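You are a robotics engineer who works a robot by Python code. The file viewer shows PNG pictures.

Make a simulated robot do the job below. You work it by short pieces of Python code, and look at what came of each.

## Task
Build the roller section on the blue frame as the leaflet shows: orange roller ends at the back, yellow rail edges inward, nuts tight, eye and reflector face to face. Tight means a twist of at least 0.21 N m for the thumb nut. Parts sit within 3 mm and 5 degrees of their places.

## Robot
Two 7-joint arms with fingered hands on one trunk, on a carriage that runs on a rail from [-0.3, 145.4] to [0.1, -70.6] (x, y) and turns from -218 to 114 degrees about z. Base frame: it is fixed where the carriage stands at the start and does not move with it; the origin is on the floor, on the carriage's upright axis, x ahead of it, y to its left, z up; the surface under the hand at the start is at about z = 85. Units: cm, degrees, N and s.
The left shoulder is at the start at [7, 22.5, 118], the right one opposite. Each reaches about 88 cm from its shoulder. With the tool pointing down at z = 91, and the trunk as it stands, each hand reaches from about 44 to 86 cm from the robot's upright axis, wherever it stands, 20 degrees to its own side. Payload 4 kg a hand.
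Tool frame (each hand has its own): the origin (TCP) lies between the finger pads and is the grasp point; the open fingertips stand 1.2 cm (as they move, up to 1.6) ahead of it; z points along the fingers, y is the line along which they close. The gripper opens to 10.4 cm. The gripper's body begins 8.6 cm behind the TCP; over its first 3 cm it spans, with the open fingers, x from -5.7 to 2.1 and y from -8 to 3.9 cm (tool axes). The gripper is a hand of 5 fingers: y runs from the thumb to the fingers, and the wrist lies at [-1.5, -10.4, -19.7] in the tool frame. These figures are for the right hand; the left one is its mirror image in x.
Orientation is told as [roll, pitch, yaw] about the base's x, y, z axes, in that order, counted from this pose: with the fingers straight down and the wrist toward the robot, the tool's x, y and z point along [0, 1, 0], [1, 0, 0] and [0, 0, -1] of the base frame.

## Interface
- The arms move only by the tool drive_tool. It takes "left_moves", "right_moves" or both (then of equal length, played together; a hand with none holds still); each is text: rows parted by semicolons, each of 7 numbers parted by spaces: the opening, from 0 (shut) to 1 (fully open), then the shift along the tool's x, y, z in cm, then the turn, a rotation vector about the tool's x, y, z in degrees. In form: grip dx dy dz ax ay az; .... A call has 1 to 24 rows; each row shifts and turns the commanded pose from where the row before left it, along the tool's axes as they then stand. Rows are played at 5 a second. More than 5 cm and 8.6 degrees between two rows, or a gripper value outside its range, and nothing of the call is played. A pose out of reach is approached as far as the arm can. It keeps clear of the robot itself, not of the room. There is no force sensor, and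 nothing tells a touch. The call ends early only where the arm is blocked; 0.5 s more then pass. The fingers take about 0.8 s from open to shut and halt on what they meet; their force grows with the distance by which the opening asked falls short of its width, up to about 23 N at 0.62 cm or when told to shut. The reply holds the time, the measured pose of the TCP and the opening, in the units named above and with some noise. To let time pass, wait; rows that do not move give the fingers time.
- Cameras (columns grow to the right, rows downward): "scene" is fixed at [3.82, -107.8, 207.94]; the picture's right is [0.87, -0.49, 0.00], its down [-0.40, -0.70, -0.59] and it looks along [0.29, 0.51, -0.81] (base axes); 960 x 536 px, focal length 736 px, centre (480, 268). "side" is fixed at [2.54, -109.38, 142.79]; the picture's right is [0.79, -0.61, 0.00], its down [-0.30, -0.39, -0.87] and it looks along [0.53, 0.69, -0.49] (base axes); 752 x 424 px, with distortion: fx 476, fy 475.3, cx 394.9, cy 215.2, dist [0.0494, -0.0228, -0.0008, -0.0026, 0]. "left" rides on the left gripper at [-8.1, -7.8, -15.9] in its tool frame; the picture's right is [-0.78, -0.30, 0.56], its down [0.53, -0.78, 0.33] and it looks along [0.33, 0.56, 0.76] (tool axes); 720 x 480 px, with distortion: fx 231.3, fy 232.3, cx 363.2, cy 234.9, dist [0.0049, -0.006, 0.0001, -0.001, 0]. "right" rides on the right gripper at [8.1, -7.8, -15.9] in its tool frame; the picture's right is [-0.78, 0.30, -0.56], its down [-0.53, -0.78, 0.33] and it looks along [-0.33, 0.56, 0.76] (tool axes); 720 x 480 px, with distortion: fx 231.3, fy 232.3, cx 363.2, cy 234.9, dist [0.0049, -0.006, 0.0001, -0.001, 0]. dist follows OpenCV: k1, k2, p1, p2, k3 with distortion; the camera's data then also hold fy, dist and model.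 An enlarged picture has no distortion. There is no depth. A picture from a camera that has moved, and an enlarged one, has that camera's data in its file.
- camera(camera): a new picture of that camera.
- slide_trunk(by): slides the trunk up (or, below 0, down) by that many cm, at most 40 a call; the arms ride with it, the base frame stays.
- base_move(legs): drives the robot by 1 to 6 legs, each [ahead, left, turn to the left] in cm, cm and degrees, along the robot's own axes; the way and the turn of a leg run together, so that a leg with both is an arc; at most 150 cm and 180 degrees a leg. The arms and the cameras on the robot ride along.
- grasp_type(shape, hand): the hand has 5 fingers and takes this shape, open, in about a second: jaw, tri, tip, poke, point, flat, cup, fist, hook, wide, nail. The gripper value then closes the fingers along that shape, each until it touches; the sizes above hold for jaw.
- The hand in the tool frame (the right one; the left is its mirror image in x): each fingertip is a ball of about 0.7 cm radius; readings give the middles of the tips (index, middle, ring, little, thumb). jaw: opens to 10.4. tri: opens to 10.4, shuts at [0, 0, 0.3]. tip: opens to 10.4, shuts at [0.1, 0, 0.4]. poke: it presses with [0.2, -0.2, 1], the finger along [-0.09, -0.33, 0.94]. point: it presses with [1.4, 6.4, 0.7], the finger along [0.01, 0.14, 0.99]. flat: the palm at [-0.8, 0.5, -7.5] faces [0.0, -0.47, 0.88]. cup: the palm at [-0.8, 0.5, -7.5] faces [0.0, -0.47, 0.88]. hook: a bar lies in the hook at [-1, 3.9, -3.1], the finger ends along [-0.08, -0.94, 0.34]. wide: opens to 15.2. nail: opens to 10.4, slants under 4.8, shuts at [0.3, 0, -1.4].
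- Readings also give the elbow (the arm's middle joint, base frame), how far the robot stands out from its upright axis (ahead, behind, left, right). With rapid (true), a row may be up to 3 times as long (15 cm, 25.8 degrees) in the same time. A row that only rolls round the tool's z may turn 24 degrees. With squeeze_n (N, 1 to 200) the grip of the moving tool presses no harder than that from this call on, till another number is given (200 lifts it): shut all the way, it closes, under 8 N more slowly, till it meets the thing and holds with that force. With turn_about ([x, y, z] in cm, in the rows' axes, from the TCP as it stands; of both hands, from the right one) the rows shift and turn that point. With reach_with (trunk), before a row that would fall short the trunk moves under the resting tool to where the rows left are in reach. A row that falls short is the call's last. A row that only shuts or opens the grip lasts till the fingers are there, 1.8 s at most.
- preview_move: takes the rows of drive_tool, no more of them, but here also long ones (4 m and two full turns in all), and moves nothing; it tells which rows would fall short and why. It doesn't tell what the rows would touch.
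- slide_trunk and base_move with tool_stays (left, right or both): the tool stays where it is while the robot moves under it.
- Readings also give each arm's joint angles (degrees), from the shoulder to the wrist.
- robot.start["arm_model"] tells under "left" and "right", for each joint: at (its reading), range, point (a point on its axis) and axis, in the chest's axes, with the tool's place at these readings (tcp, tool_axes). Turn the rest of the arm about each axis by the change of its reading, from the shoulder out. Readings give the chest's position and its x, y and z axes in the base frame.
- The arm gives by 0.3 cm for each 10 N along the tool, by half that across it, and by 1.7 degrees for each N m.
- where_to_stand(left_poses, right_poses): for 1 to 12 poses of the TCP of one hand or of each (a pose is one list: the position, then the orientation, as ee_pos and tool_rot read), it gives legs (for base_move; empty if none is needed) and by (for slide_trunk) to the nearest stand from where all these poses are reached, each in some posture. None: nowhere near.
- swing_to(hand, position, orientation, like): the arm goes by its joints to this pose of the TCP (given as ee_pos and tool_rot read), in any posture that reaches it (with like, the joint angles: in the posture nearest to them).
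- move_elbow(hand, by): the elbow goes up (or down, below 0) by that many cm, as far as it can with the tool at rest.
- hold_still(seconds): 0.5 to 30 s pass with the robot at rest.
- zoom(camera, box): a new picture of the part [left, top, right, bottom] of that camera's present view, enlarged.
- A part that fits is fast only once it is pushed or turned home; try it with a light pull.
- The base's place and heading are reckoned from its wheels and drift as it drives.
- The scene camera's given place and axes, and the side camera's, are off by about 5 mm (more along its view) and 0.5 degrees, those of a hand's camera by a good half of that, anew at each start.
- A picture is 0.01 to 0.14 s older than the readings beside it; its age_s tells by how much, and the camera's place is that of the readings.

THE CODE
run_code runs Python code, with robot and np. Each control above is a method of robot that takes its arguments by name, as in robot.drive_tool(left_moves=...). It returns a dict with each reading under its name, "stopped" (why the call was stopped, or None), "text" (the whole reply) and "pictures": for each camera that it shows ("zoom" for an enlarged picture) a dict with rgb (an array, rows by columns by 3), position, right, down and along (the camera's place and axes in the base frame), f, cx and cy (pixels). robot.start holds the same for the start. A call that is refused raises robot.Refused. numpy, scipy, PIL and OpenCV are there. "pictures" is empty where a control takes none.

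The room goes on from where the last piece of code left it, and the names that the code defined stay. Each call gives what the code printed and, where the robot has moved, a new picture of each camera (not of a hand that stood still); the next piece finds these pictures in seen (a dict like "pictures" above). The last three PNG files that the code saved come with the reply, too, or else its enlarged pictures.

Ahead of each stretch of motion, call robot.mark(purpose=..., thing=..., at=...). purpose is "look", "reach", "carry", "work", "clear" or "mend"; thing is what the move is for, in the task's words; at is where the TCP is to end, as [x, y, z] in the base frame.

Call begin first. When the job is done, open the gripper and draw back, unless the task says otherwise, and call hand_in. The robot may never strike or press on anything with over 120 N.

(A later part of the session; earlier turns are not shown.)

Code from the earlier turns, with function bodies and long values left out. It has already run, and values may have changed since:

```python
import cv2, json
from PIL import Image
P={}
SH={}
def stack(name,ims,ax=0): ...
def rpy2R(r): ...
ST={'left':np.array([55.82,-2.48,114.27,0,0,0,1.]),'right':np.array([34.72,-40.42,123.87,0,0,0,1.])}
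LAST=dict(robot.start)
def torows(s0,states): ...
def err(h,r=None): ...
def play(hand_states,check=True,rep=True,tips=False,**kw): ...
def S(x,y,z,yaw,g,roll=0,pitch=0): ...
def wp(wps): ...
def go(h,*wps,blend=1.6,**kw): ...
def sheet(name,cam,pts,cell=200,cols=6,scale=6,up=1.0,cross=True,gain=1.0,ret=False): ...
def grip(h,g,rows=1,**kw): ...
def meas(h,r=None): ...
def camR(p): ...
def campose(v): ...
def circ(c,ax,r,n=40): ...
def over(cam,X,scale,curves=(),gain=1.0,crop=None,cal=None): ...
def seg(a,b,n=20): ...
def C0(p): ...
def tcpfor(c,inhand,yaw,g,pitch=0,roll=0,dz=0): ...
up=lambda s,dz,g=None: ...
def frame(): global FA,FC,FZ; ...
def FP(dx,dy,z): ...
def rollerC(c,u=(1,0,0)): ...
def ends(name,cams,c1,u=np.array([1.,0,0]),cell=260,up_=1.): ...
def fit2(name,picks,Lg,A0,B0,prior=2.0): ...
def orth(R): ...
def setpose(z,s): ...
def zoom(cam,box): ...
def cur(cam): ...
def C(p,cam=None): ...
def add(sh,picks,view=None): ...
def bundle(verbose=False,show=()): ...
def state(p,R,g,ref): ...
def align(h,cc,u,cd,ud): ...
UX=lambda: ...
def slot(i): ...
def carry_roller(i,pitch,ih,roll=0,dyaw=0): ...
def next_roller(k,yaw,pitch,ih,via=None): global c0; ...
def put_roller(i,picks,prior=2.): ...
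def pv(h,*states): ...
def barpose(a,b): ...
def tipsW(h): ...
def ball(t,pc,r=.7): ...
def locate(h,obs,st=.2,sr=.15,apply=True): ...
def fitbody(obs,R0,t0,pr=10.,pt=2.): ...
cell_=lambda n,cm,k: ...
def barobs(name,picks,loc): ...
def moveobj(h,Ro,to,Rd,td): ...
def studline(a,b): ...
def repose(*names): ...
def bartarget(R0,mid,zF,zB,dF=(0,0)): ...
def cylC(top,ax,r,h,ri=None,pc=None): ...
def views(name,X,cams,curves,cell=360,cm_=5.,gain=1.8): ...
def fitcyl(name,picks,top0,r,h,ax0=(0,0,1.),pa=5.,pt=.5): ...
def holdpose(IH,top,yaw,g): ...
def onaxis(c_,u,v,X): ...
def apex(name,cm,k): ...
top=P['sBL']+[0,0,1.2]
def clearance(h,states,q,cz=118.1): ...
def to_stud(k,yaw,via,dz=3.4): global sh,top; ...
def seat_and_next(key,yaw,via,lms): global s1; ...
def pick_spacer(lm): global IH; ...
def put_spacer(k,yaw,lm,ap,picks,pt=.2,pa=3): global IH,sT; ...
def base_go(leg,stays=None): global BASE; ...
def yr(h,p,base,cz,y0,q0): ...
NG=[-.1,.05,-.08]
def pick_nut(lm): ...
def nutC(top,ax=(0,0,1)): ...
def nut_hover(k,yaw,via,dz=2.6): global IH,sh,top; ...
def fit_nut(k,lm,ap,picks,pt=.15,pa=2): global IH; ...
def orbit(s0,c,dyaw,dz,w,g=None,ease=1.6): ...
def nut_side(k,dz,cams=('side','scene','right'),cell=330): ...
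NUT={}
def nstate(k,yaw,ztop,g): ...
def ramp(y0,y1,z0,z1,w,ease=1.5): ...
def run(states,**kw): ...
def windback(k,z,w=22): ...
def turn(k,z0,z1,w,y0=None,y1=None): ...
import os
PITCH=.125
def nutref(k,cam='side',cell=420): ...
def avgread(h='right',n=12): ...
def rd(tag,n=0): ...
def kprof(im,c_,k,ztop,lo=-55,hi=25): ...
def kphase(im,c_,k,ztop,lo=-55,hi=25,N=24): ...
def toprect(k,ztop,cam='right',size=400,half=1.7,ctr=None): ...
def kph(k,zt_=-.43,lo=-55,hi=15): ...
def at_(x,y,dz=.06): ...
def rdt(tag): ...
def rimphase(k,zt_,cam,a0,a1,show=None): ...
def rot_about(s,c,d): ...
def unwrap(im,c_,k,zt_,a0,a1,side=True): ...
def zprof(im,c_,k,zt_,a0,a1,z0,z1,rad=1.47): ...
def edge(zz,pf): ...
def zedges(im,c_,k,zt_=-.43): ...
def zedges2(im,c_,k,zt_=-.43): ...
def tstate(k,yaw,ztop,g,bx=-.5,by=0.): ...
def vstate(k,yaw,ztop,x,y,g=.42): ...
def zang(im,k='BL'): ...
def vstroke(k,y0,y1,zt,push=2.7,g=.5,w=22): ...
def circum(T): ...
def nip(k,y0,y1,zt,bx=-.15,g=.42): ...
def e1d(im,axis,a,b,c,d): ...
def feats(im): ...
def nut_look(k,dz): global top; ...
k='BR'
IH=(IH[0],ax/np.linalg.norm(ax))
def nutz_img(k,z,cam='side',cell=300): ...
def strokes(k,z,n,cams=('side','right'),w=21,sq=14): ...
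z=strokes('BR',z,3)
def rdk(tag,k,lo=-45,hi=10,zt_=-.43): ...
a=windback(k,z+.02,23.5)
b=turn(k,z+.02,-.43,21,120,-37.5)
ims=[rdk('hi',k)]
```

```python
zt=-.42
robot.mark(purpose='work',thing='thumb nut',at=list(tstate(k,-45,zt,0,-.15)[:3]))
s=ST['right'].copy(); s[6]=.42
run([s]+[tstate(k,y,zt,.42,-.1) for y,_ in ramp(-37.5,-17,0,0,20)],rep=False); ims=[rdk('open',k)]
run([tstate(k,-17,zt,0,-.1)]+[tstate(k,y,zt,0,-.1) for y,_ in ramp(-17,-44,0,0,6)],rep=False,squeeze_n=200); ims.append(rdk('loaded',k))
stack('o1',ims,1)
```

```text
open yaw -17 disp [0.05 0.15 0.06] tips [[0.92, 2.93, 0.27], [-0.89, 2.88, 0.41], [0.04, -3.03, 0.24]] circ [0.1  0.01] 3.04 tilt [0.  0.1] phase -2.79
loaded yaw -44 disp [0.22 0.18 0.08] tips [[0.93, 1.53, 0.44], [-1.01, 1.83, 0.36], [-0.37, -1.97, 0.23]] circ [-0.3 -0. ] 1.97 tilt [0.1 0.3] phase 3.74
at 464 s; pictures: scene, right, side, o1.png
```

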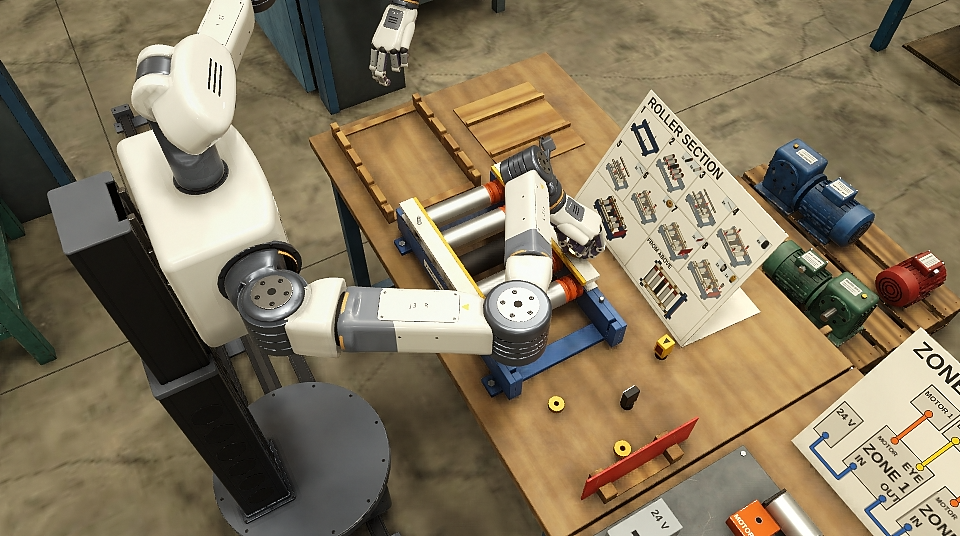

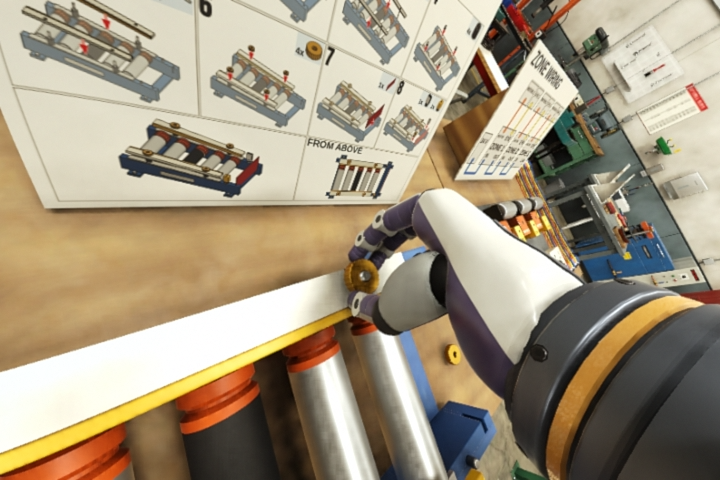

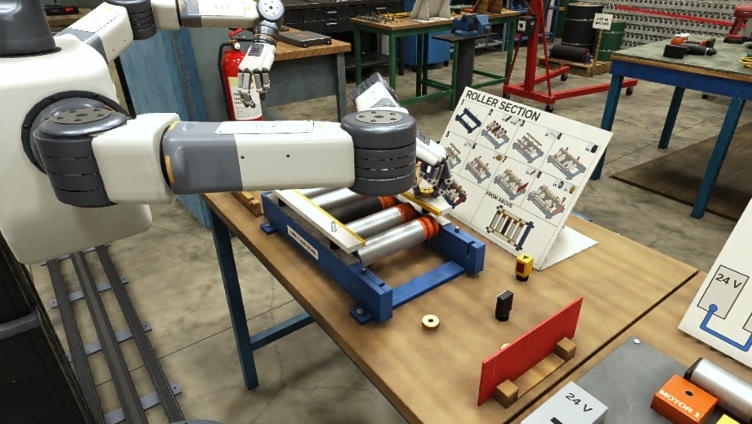

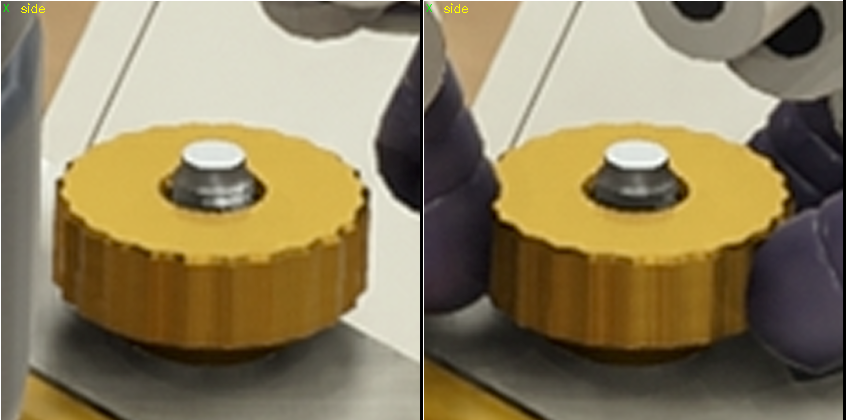

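```python
run([tstate(k,y,zt,0,-.1) for y,_ in ramp(-44,-53,0,0,6)],rep=False,squeeze_n=200); ims.append(rdk('loaded',k,hi=0))
stack('o1',ims,1)
```

```text
loaded yaw -53 disp [0.52 0.83 0.17] tips [[0.74, 0.96, 0.28], [-1.04, 1.28, 0.32], [1.38, 0.36, -0.42]] circ [-0.54 -1.05] 2.38 tilt [ 2.8 -0.6] phase 1.22
at 466 s; pictures: scene, right, side, o1.png
```

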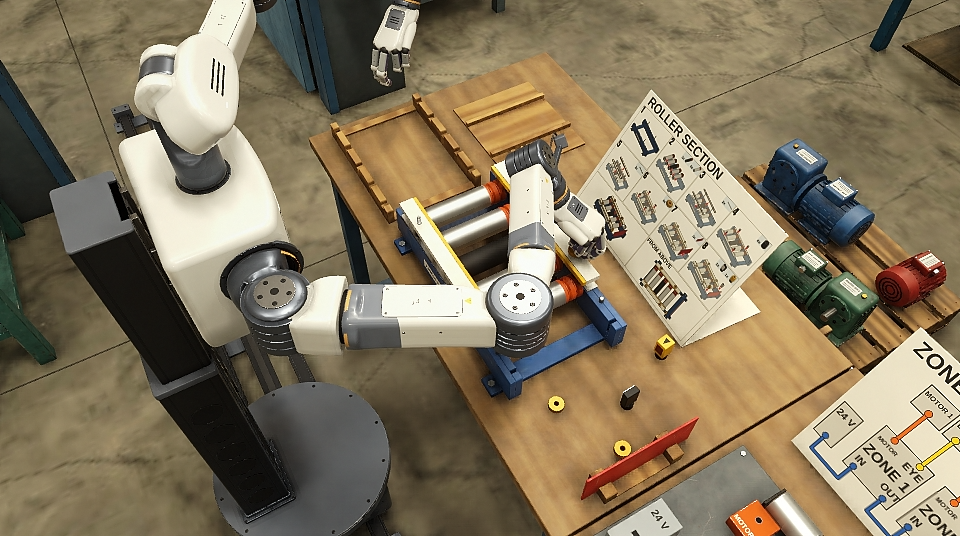

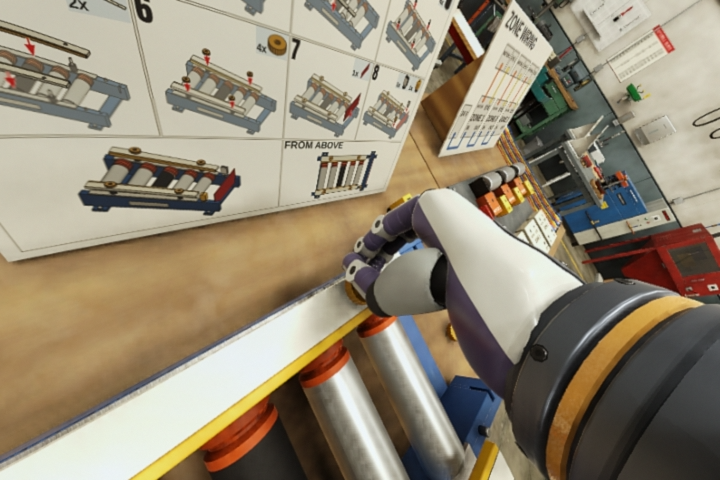

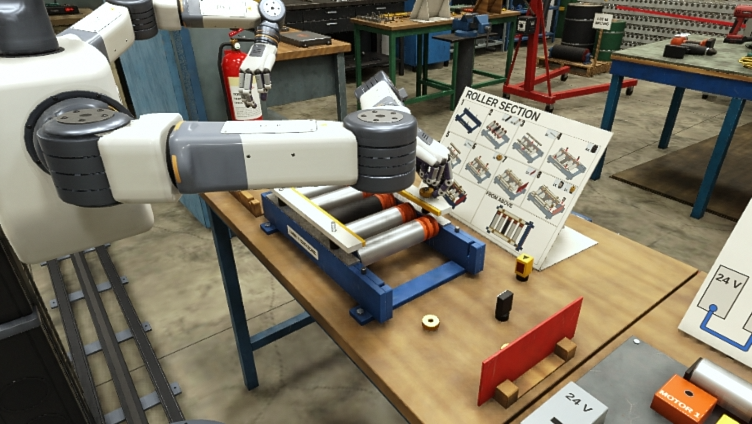

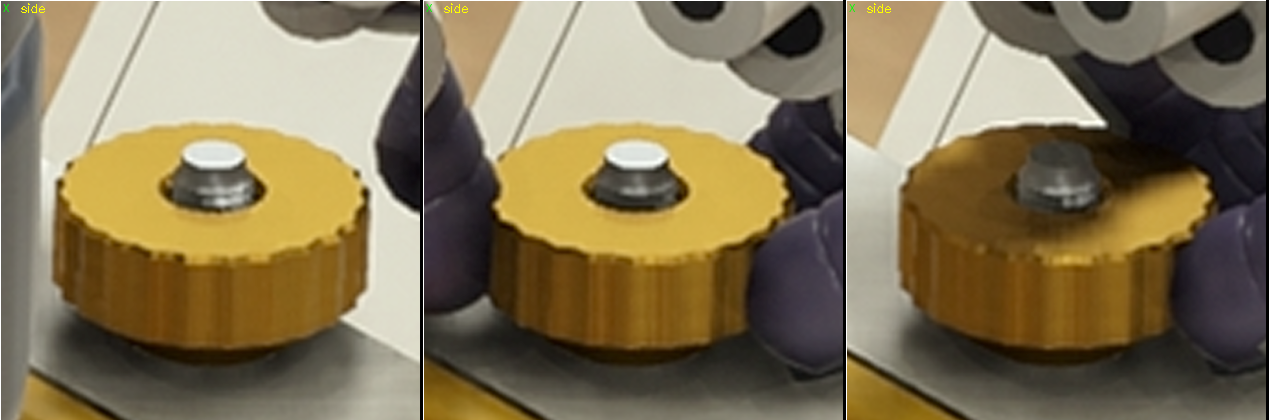

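```python
s=ST['right'].copy()
robot.mark(purpose='clear',thing='thumb nut',at=list(up(s,3)[:3]))
run([up(s,.6,.42),up(s,1.6,.42),up(s,3,.42)],rep=False); ims.append(rdk('free',k))
print([kphase(im,dict(SH['gside']['cells']['X']),k,-.43,-45,5)[1] for im in ims])
stack('o1',ims,1); nut_side(k,-.43,cams=('side','scene','right'),cell=400)
```

```text
free yaw -53 disp [0.1  0.17 0.06] tips [[0.86, 2.9, 0.36], [-0.89, 2.87, 0.34], [-0.02, -3.1, 0.31]] circ [ 0.04 -0.04] 3.06 tilt [0.1 0.1] phase 1.8
[np.float64(-2.79), np.float64(3.78), np.float64(1.28), np.float64(1.74)]
at 467 s; pictures: scene, right, side, o1.png, g.png
```

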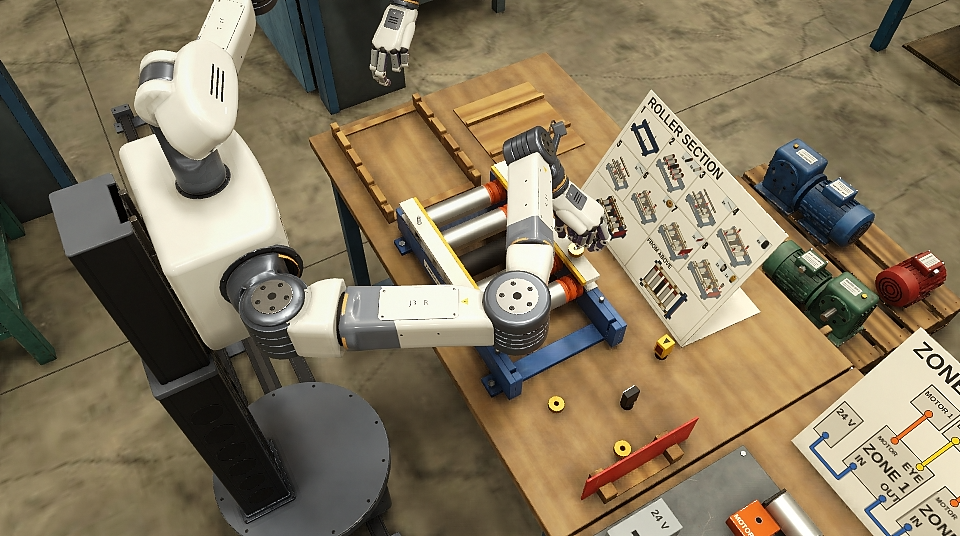

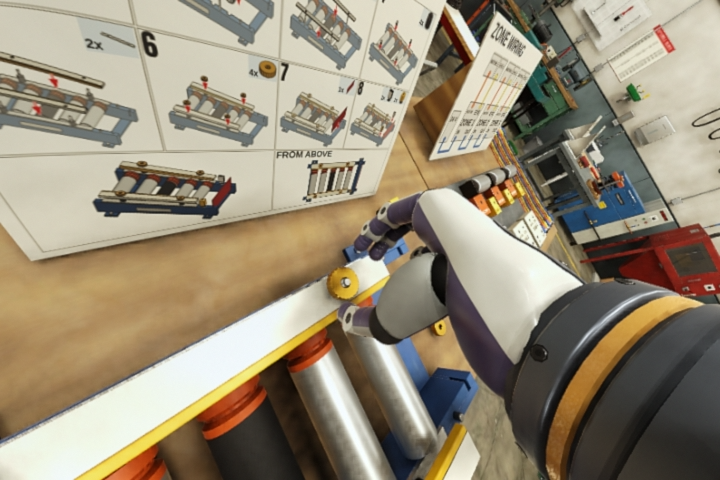

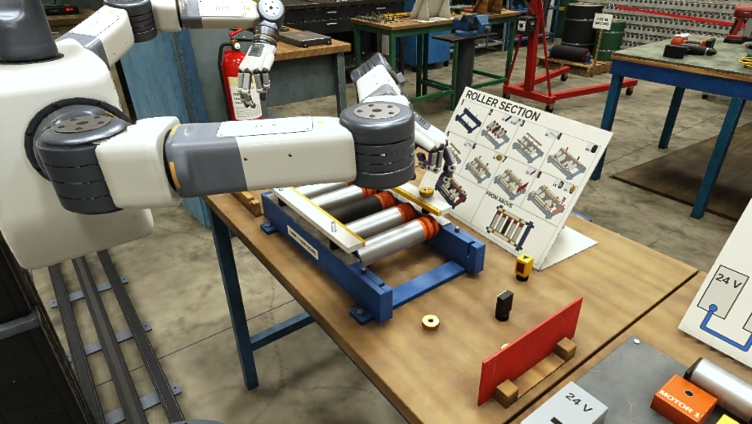

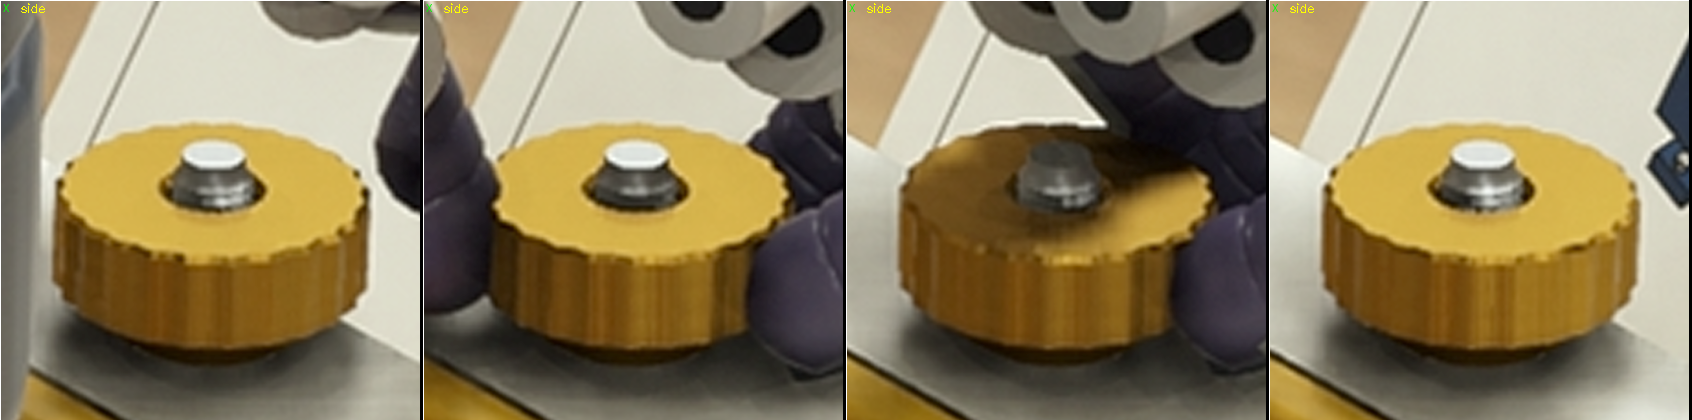

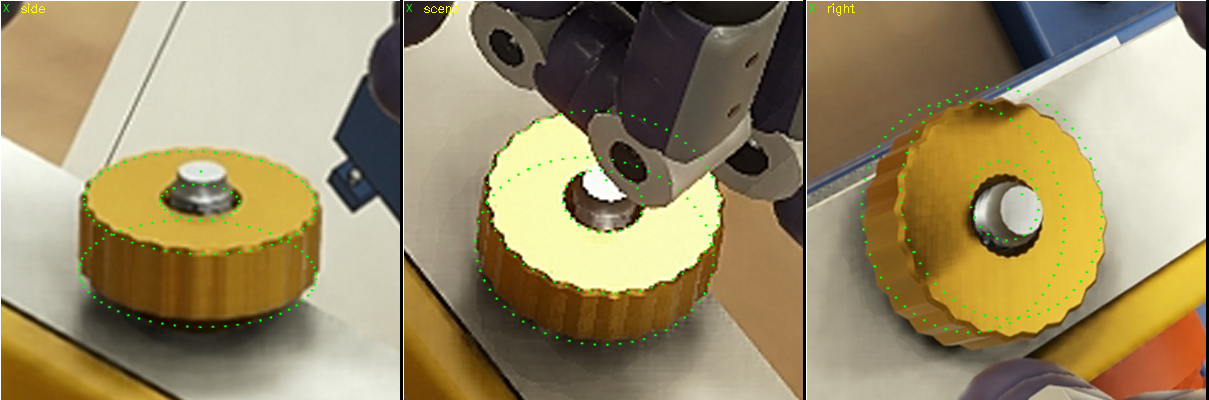

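```python
q0=LAST['right_joint angles']; ims_BR=list(ims)
s1=tcpfor(P['n1'],NG,130,.41)
N=lambda kk,y,dz=0: tcpfor(P['s'+kk]+[0,0,dz],NG,y,0)
clearance('right',[ST['right'],S(54,-52,103,40,.41),up(s1,10),s1,up(s1,16),N('FL',230,4),N('FL',250),N('FL',200),N('FL',150),N('FL',100),N('FL',50),N('FL',20),N('FL',0)],q0,119)
print(pv('right',S(54,-52,103,40,.41),up(s1,10),s1,up(s1,16),N('FL',240,4),N('FL',130),N('FL',20)))
print(pv('right',S(54,-52,103,40,.41),up(s1,10),s1,up(s1,16),N('FL',260,4),N('FL',130),N('FL',0)))
```

```text
[ 54. -52. 103.  40.] 0.0 [ 88  72 -82 105  96 -60  -8] elbow [ 19. -76. 119.] wrist [ 47. -60. 122.]
[ 45. -63.  96. 130.] 0.0 [  77   67  -76   79  118 -107 -113] elbow [ 22. -74. 116.] wrist [ 53. -70. 116.]
[ 45. -63.  86. 130.] 0.0 [  68   64  -81   75  116  -97 -121] elbow [ 22. -74. 113.] wrist [ 53. -70. 106.]
[ 45. -63. 102. 130.] 0.0 [  87   67  -81   79  123 -112 -109] elbow [ 22. -74. 119.] wrist [ 53. -70. 122.]
[ 40. -20. 102. 230.] 0.0 [ 104    1 -100   87  125 -112 -144] elbow [ 40. -42. 127.] wrist [ 45. -11. 123.]
[ 40. -20.  98. 250.] 0.0 [ 103   -2 -105   91  115 -110 -159] elbow [ 40. -41. 126.] wrist [ 42. -10. 118.]
[ 40. -20.  98. 200.] 0.0 [  97    7 -100   86  129 -101 -121] elbow [ 40. -46. 123.] wrist [ 49. -15. 118.]
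[ 40. -20.  98. 150.] 0.0 [ 89  22 -89  96 125 -81 -78] elbow [ 39. -55. 118.] wrist [ 50. -24. 119.]
[ 40. -20.  98. 100.] 0.0 [ 85  35 -86 115 100 -58 -23] elbow [ 36. -62. 117.] wrist [ 43. -31. 118.]
[ 40. -20.  98.  50.] 0.0 [ 85  34 -87 131  59 -69  52] elbow [ 36. -61. 117.] wrist [ 34. -29. 118.]
[ 40. -20.  98.  20.] 0.0 [ 87  24 -89 133  51 -90  88] elbow [ 39. -56. 117.] wrist [ 30. -25. 118.]
[ 40. -20.  98.   0.] 0.0 [  93   17  -94  130   56 -100  111] elbow [ 40. -52. 121.] wrist [ 29. -22. 118.]
per 3: every row is in reach
per 3: right hand would fall short: row 20, 21 (row 20: joint 3, 5 at its end (1 is at the shoulder); short by 0.1 cm and 21.0 degrees; another posture of the arm reaches the last pose; with reach_with the robot looks for a place from which the rows are in reach)
at 467 s; pictures: scene, side
```

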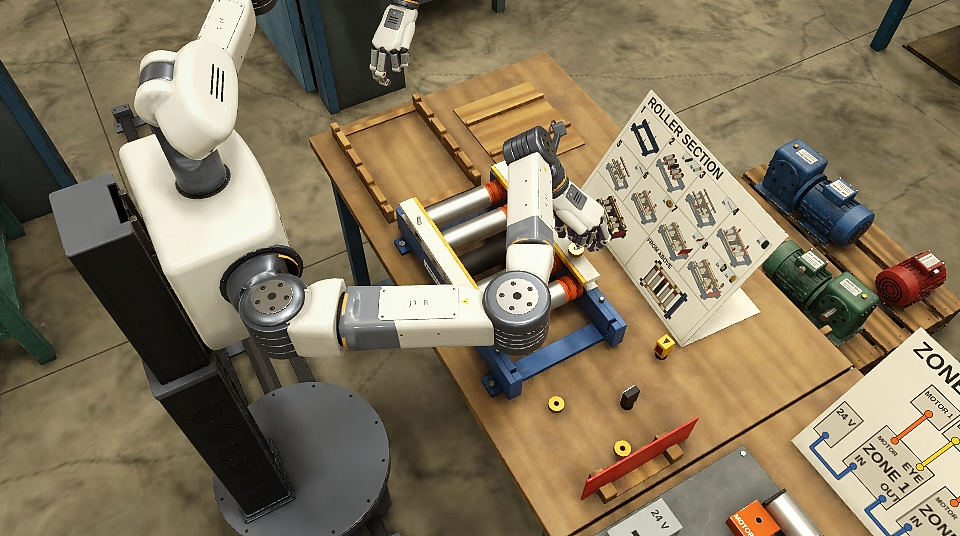

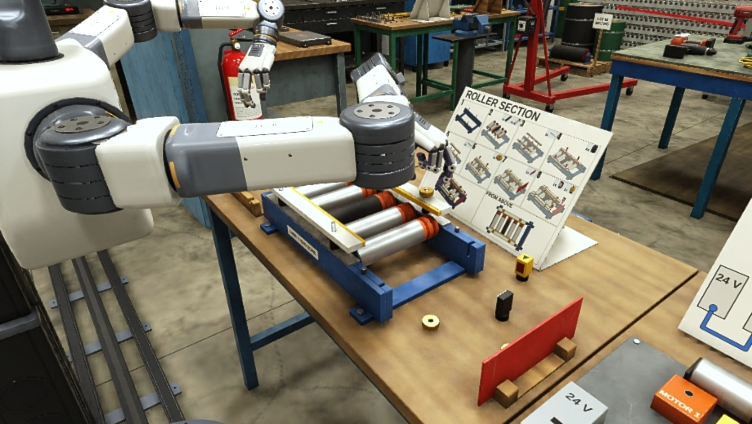

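```python
s1=tcpfor(P['n1'],NG,105,.41)
robot.mark(purpose='reach',thing='thumb nut',at=list(s1[:3]))
s=ST['right'].copy()
go('right',(S(60,-45,103,-35,.41),2.5),S(50,-58,101,60,.41),S(46,-62.5,94,100,.41),(up(s1,4.2),2.5),(up(s1,2.6),1.2),tips=True)
sheet('v','right',['n1','pF','sFR','sBR','n4','boltFR'],cols=6,cell=220,up=.9)
```

```text
right [45.45, -62.91, 89.02] [0.0, -0.3, 104.5] err [0.08 0.09 0.  ] [ 0.3  0.1 -0.5] gap 4.44 q [  74   73  -85   83  124  -84 -101] t 471.6 cz 118.3
   tips [[0.86, 2.9, 0.36], [-0.89, 2.87, 0.34], [-2.5, -0.73, -5.52], [-3.63, -0.82, -6.23], [0.0, -3.03, 0.34]]
at 472 s; pictures: scene, right, side, v.png
```

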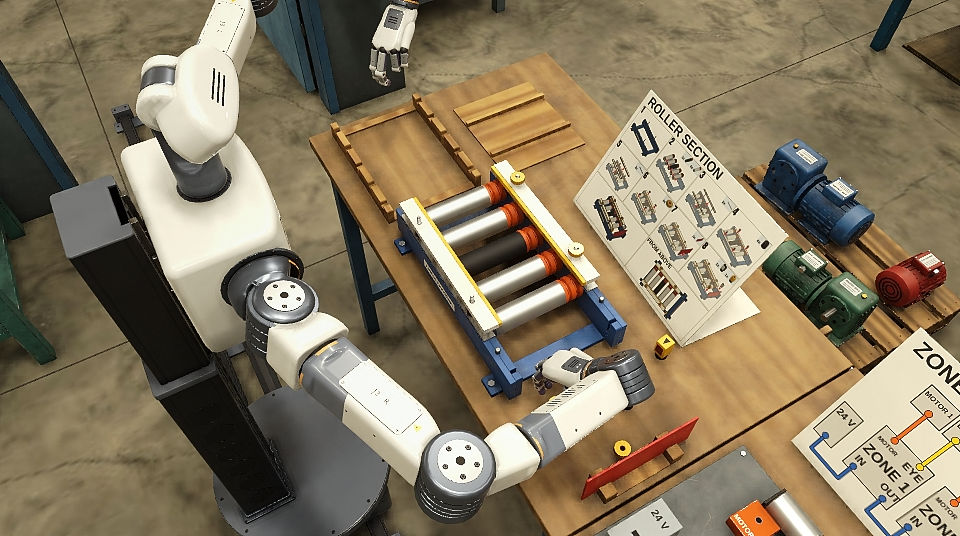

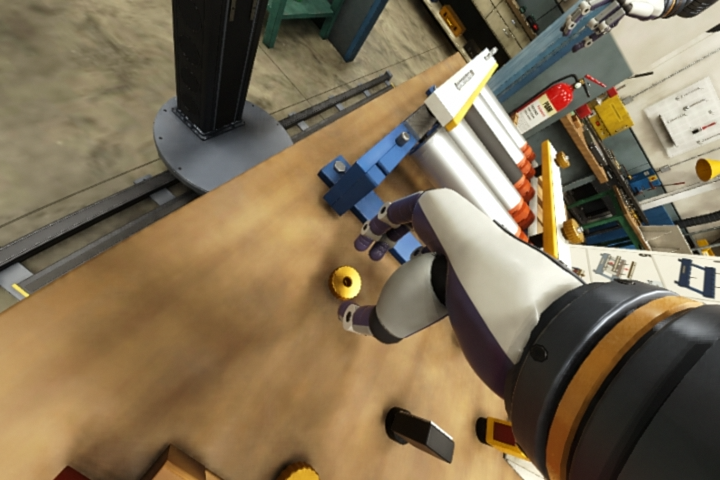

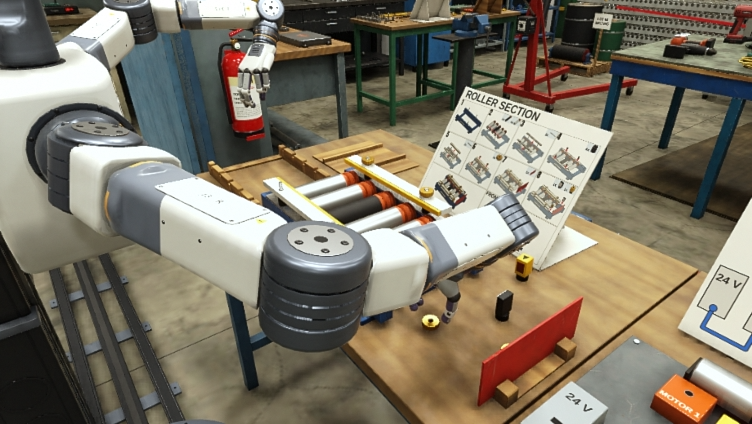

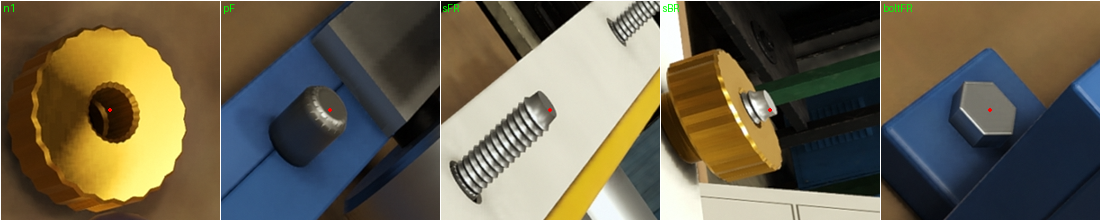

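```python
k='FL'
locate('right',[('v',dict(n1=(114,113),pF=(328,107),sFR=(548,103),sBR=(769,104),boltFR=(988,109)))],st=.2,sr=.3)
go('right',(up(s1,1.5),1),(s1,.9),rep=False)
grip('right',0,squeeze_n=14,tips=True)
T=np.array(LAST['right_fingertips'])[[0,1,4]]; print(circum(T))
assert 1.8<circum(T)[1]<2.2
NUT['FL']=dict(hi=235,lo=20,ohi=[0,0,0],olo=[0,0,0])
def nut_look(k,dz):
    global top
    top=P['s'+k]+[0,0,dz]
    views('g',top-[0,0,1.2],['right','side','scene'],nutC(top)+[[P['s'+k]]],cell=480,cm_=5.6,gain=1.1)
    sheet('v','right',[n for n in['sFL','sBL','sBR','sFR','pF','pB','boltFL','boltFR'] if n!='s'+k],cols=7,cell=200,up=.9)
nut_hover('FL',235,[(S(45.5,-61.5,96,108,0),3.5),S(44,-54,103.5,128,0),S(41,-32,104,200,0)])
```

```text
locate right [-0.03  0.04 -0.07  0.07 -0.01 -0.4 ] res [-2. -1.  1.  0.  0.  1.  0. -1. -0.  0.]
right [45.39, -62.89, 86.31] [0.0, -0.3, 105.0] err [ 0.02  0.11 -0.11] [ 0.3  0.1 -0. ] gap 2.36 q [  71   72  -86   81  124  -82 -104] t 474.7 cz 118.3
   tips [[0.93, 1.58, 0.4], [-0.93, 1.74, 0.32], [-2.47, -0.67, -6.14], [-3.47, -0.84, -6.69], [-0.03, -2.07, 0.26]]
(array([-0.15 , -0.087]), np.float64(1.9865296315811025))
right [39.77, -20.22, 101.13] [-0.2, 0.3, -124.8] err [0.05 0.01 0.06] [ 0.4 -0.   0.2] gap 2.16 q [ 106    0 -103   89  125 -110 -149] t 479.7 cz 118.27
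   tips [[0.91, 1.48, 0.37], [-0.93, 1.74, 0.32], [-2.51, -0.53, -6.56], [-3.66, -0.61, -7.04], [-0.12, -2.14, 0.26]]
at 480 s; pictures: scene, right, side, g.png, v.png
```

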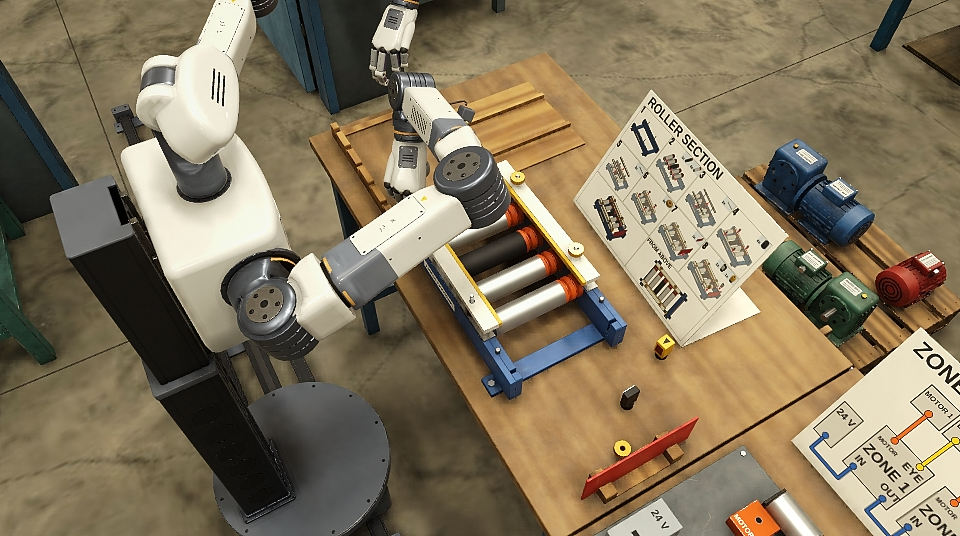

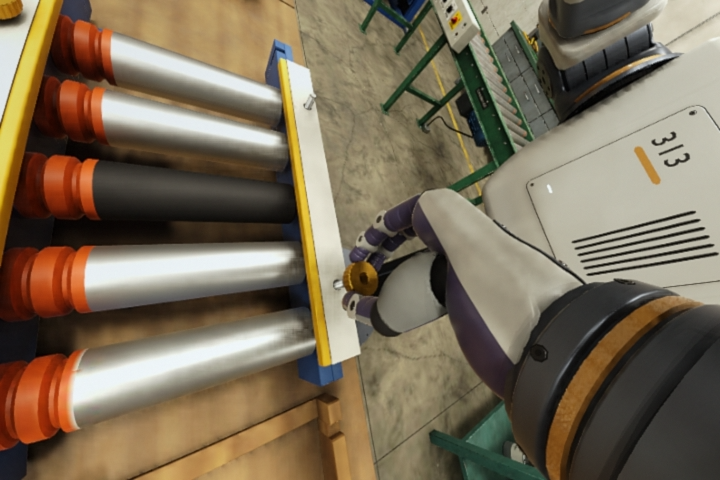

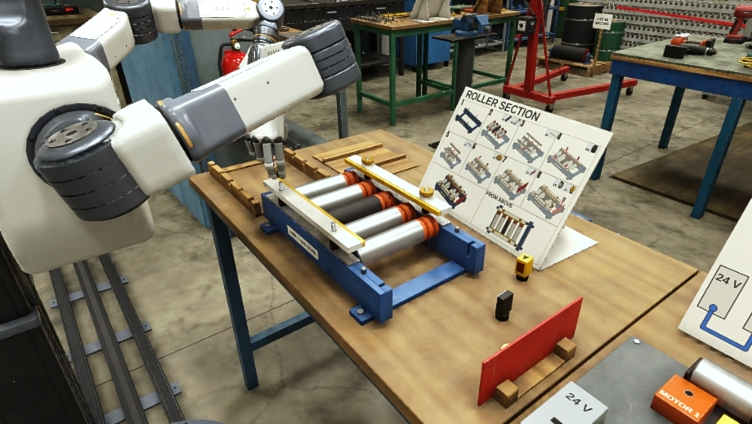

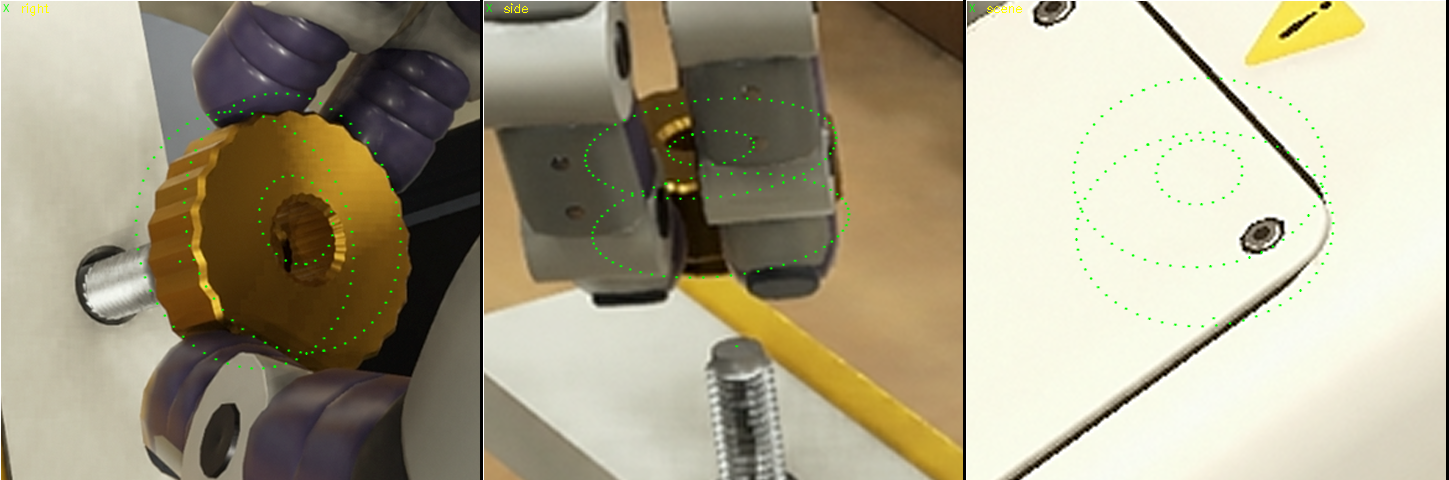

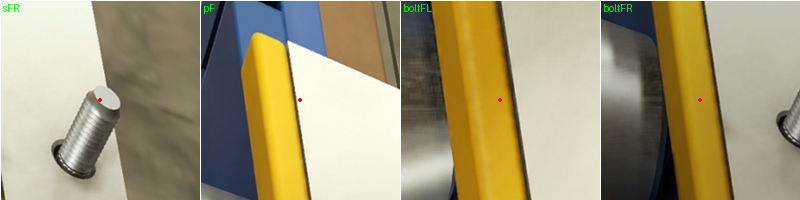

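```python
print(apex('g','right',k))
fit_nut(k,dict(sFR=(106,98)),(82,286),[('right','c',308,240),('right','t',408,255),('right','t',203,235),('right','t',290,112),('right','b',149,255),('side','t',680,187),('side','t',665,93),('side','b',700,269),('side','s',838,170)])
print(err('right'))
ax=np.array([0,0,-1.])+.7*(IH[1]-[0,0,-1.]); IH=(IH[0],ax/np.linalg.norm(ax))
sT=holdpose(IH,P['s'+k],235,0); print(sT)
st=orbit(up(sT,.08),P['s'+k],-215,-.1,21)
print(robot.preview_move(right_moves='; '.join(torows(ST['right'],[up(sT,.08)]+st)))['text'][:300])
```

```text
[ 86.638 294.978]
locate right [0.   0.11 0.05 0.14 0.02 0.35] res [-1. -0.  1.  0.]
cyl [-0.1   0.25  0.01 -1.12 -4.42] sd [0.02 0.01 0.03 1.07 0.68] res [ 0.   -0.01  0.01 -0.02 -0.01  0.01 -0.02 -0.04  0.05  0.13]
[-0.094  0.351  2.663] [0.013 0.328 1.268]
(array([-0.32 , -0.096, -0.093]), array([-0.074,  0.028, -0.997]))
(array([ 0.046, -0.095,  0.012]), array([ 0.218, -0.032, -0.145]))
[ 39.811 -20.476  98.441  -2.987  -1.115 235.029   0.   ]
every row is in reach
right fingertips at the last pose, as now bent (base frame): [[40.7, -18.7, 98.1], [41.5, -20.3, 98.2], [39.8, -22.3, 105.1], [40.1, -23.4, 105.7], [37.7, -20.9, 98.1]]
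at 480 s; pictures: scene, side
```

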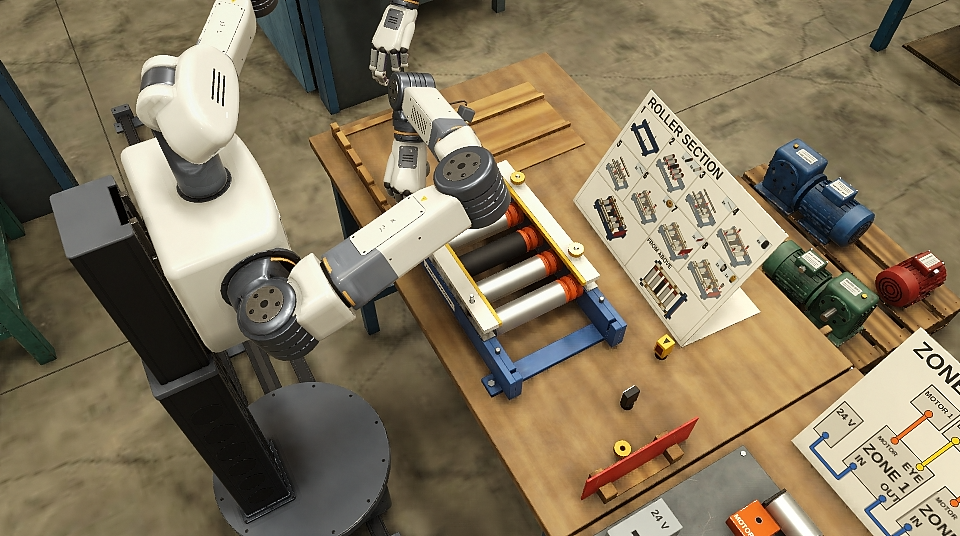

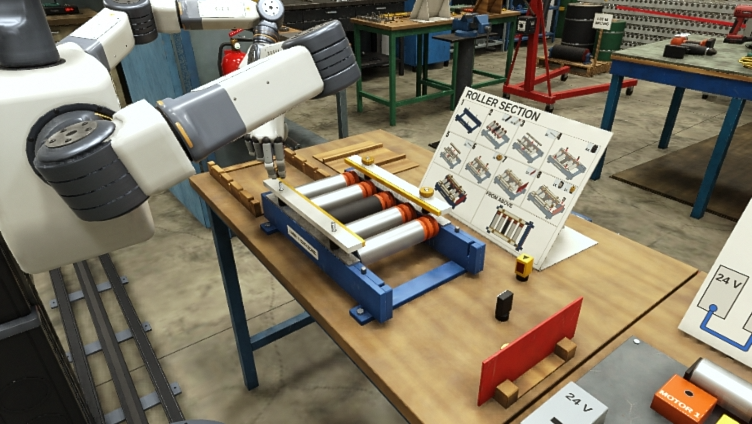

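```python
robot.mark(purpose='carry',thing='thumb nut',at=list(up(sT,.08)[:3]))
go('right',(up(sT,1.9),.6),(up(sT,1.55),.45),tips=True)
views('g',P['s'+k]+[0,0,.4],['right','side'],nutC(P['s'+k]+[0,0,1.55])+[[P['s'+k]],circ(P['s'+k]+[0,0,.15],[0,0,1],.9,30)],cell=520,cm_=5.6,gain=1.1)
```

```text
right [39.82, -20.57, 99.95] [-3.0, -1.0, -125.2] err [ 0.01 -0.09 -0.04] [ 0.1 -0.1 -0.2] gap 2.16 q [ 104    1 -104   88  125 -110 -151] t 480.9 cz 118.27
   tips [[0.91, 1.48, 0.37], [-0.93, 1.74, 0.32], [-2.51, -0.53, -6.56], [-3.66, -0.61, -7.04], [0.04, -2.07, 0.3]]
at 481 s; pictures: scene, right, side, g.png
```

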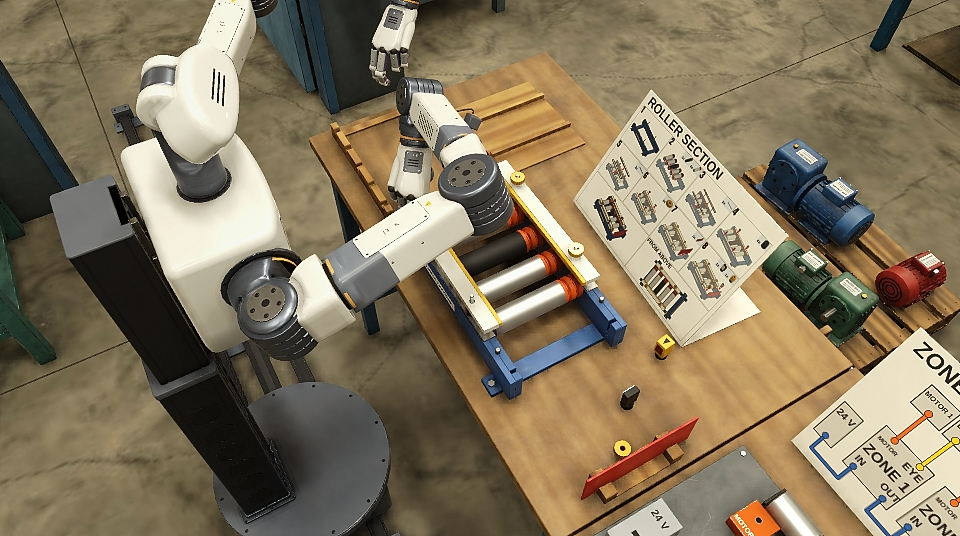

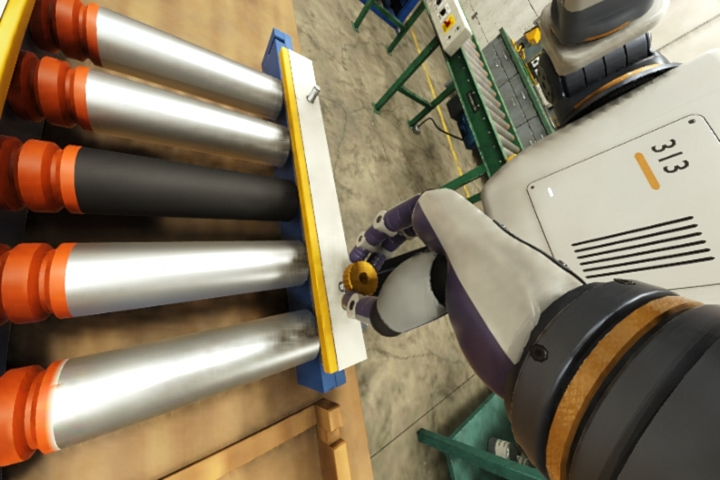

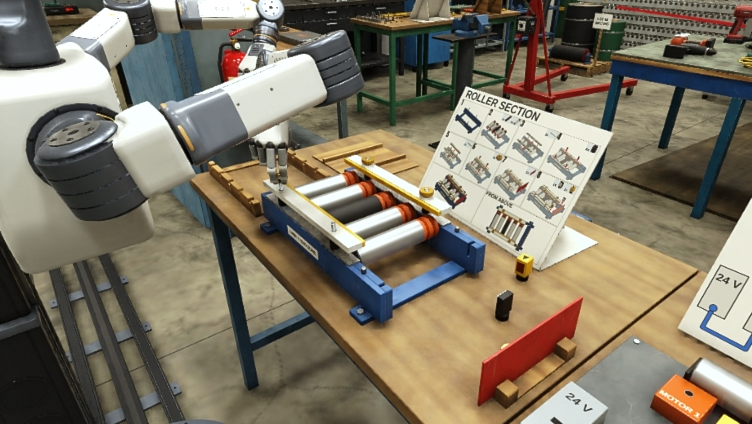

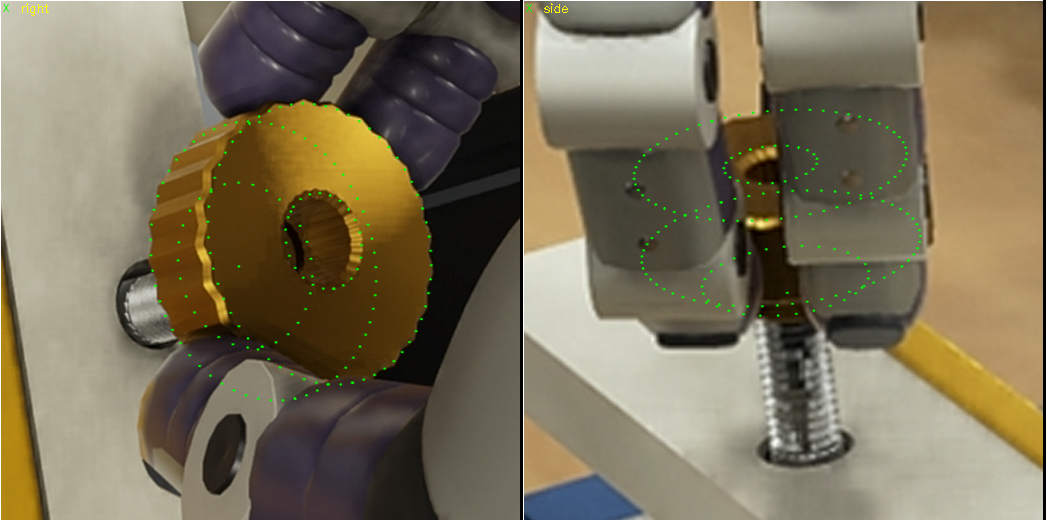

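```python
print(apex('g','right',k))
ST['right'][:2]+=[.09,-.06]
go('right',(up(sT,1.3),.3),(up(sT,.8),.4),(up(sT,.08),.45),tips=True)
nut_side(k,.1,cams=('side','right'),cell=400)
```

```text
[124.655 300.762]
right [39.67, -20.53, 98.49] [-3.0, -0.9, -125.2] err [-0.14 -0.05 -0.03] [ 0.2 -0.1 -0.2] gap 2.18 q [ 103    0 -105   88  125 -108 -151] t 482.4 cz 118.14
   tips [[0.91, 1.48, 0.37], [-0.93, 1.74, 0.32], [-2.51, -0.53, -6.56], [-3.66, -0.61, -7.04], [0.04, -2.07, 0.3]]
at 482 s; pictures: scene, right, side, g.png
```

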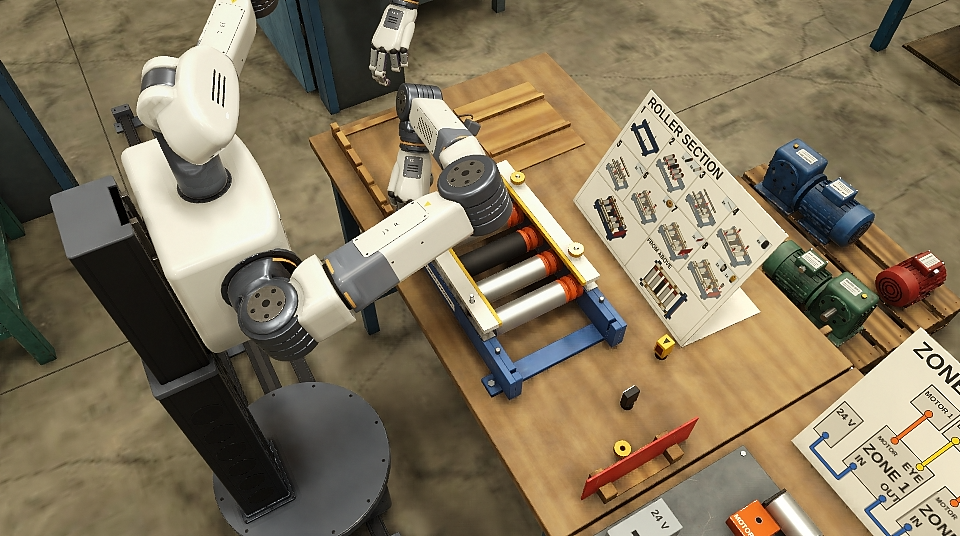

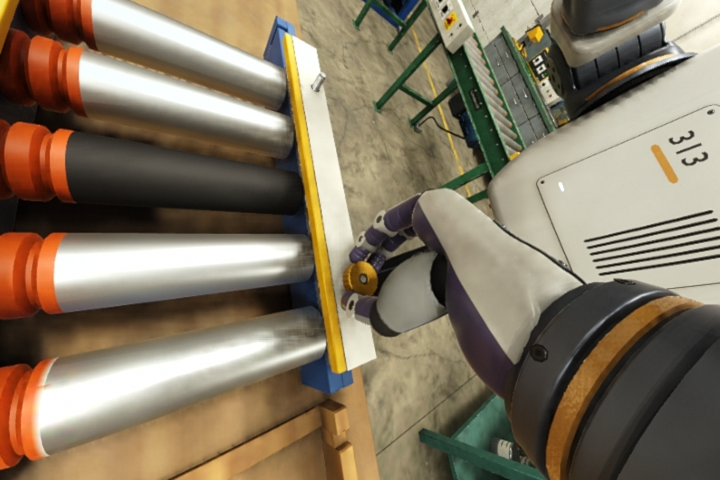

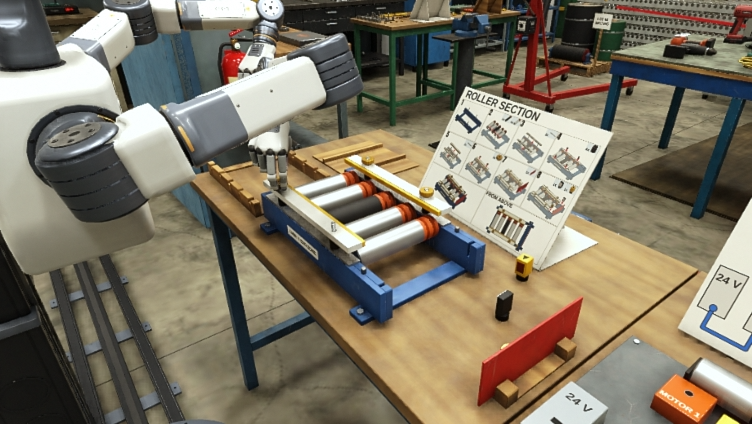

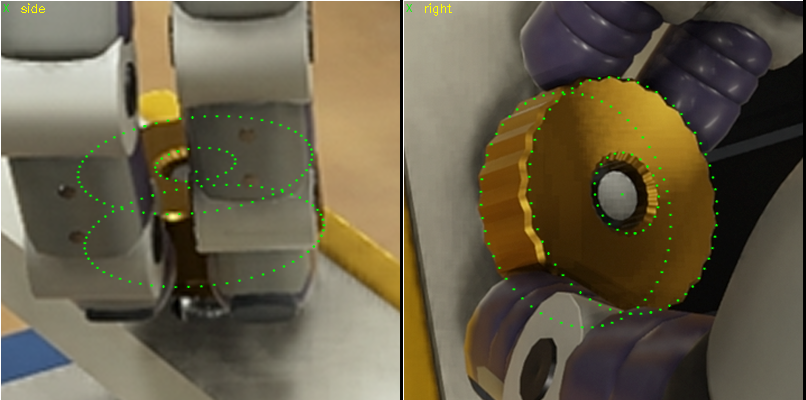

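```python
robot.mark(purpose='work',thing='thumb nut',at=list(ST['right'][:3]))
st=orbit(ST['right'],P['s'+k],-215,-.09,21)
try: play({'right':st},tips=True,squeeze_n=14)
except robot.Refused as ex: print('refused',ex); play({'right':st},tips=True,squeeze_n=14,rapid=True)
print(np.array(LAST['chest axes'])[2,:2]*1e3, LAST['right joints allow a turn about the tool\'s z of'], circum(np.array(LAST['right_fingertips'])[[0,1,4]]))
nut_side(k,.03,cams=('side','scene','right'),cell=400)
```

```text
right [39.47, -20.1, 98.51] [-3.1, -1.1, 66.4] err [-0.12 -0.21  0.08] [-0.1 -0.1 46.4] gap 2.1 q [ 144    5 -147  130  163    9  -30] t 485.3 cz 118.28
   tips [[0.74, 1.53, 0.42], [-0.93, 1.74, 0.32], [-2.51, -0.53, -6.56], [-3.66, -0.61, -7.04], [0.11, -2.05, 0.33]]
[0.2 0.4] [0.0, -210.0] (array([-0.317, -0.129]), np.float64(1.967422166216533))
at 485 s; pictures: scene, right, side, g.png
```

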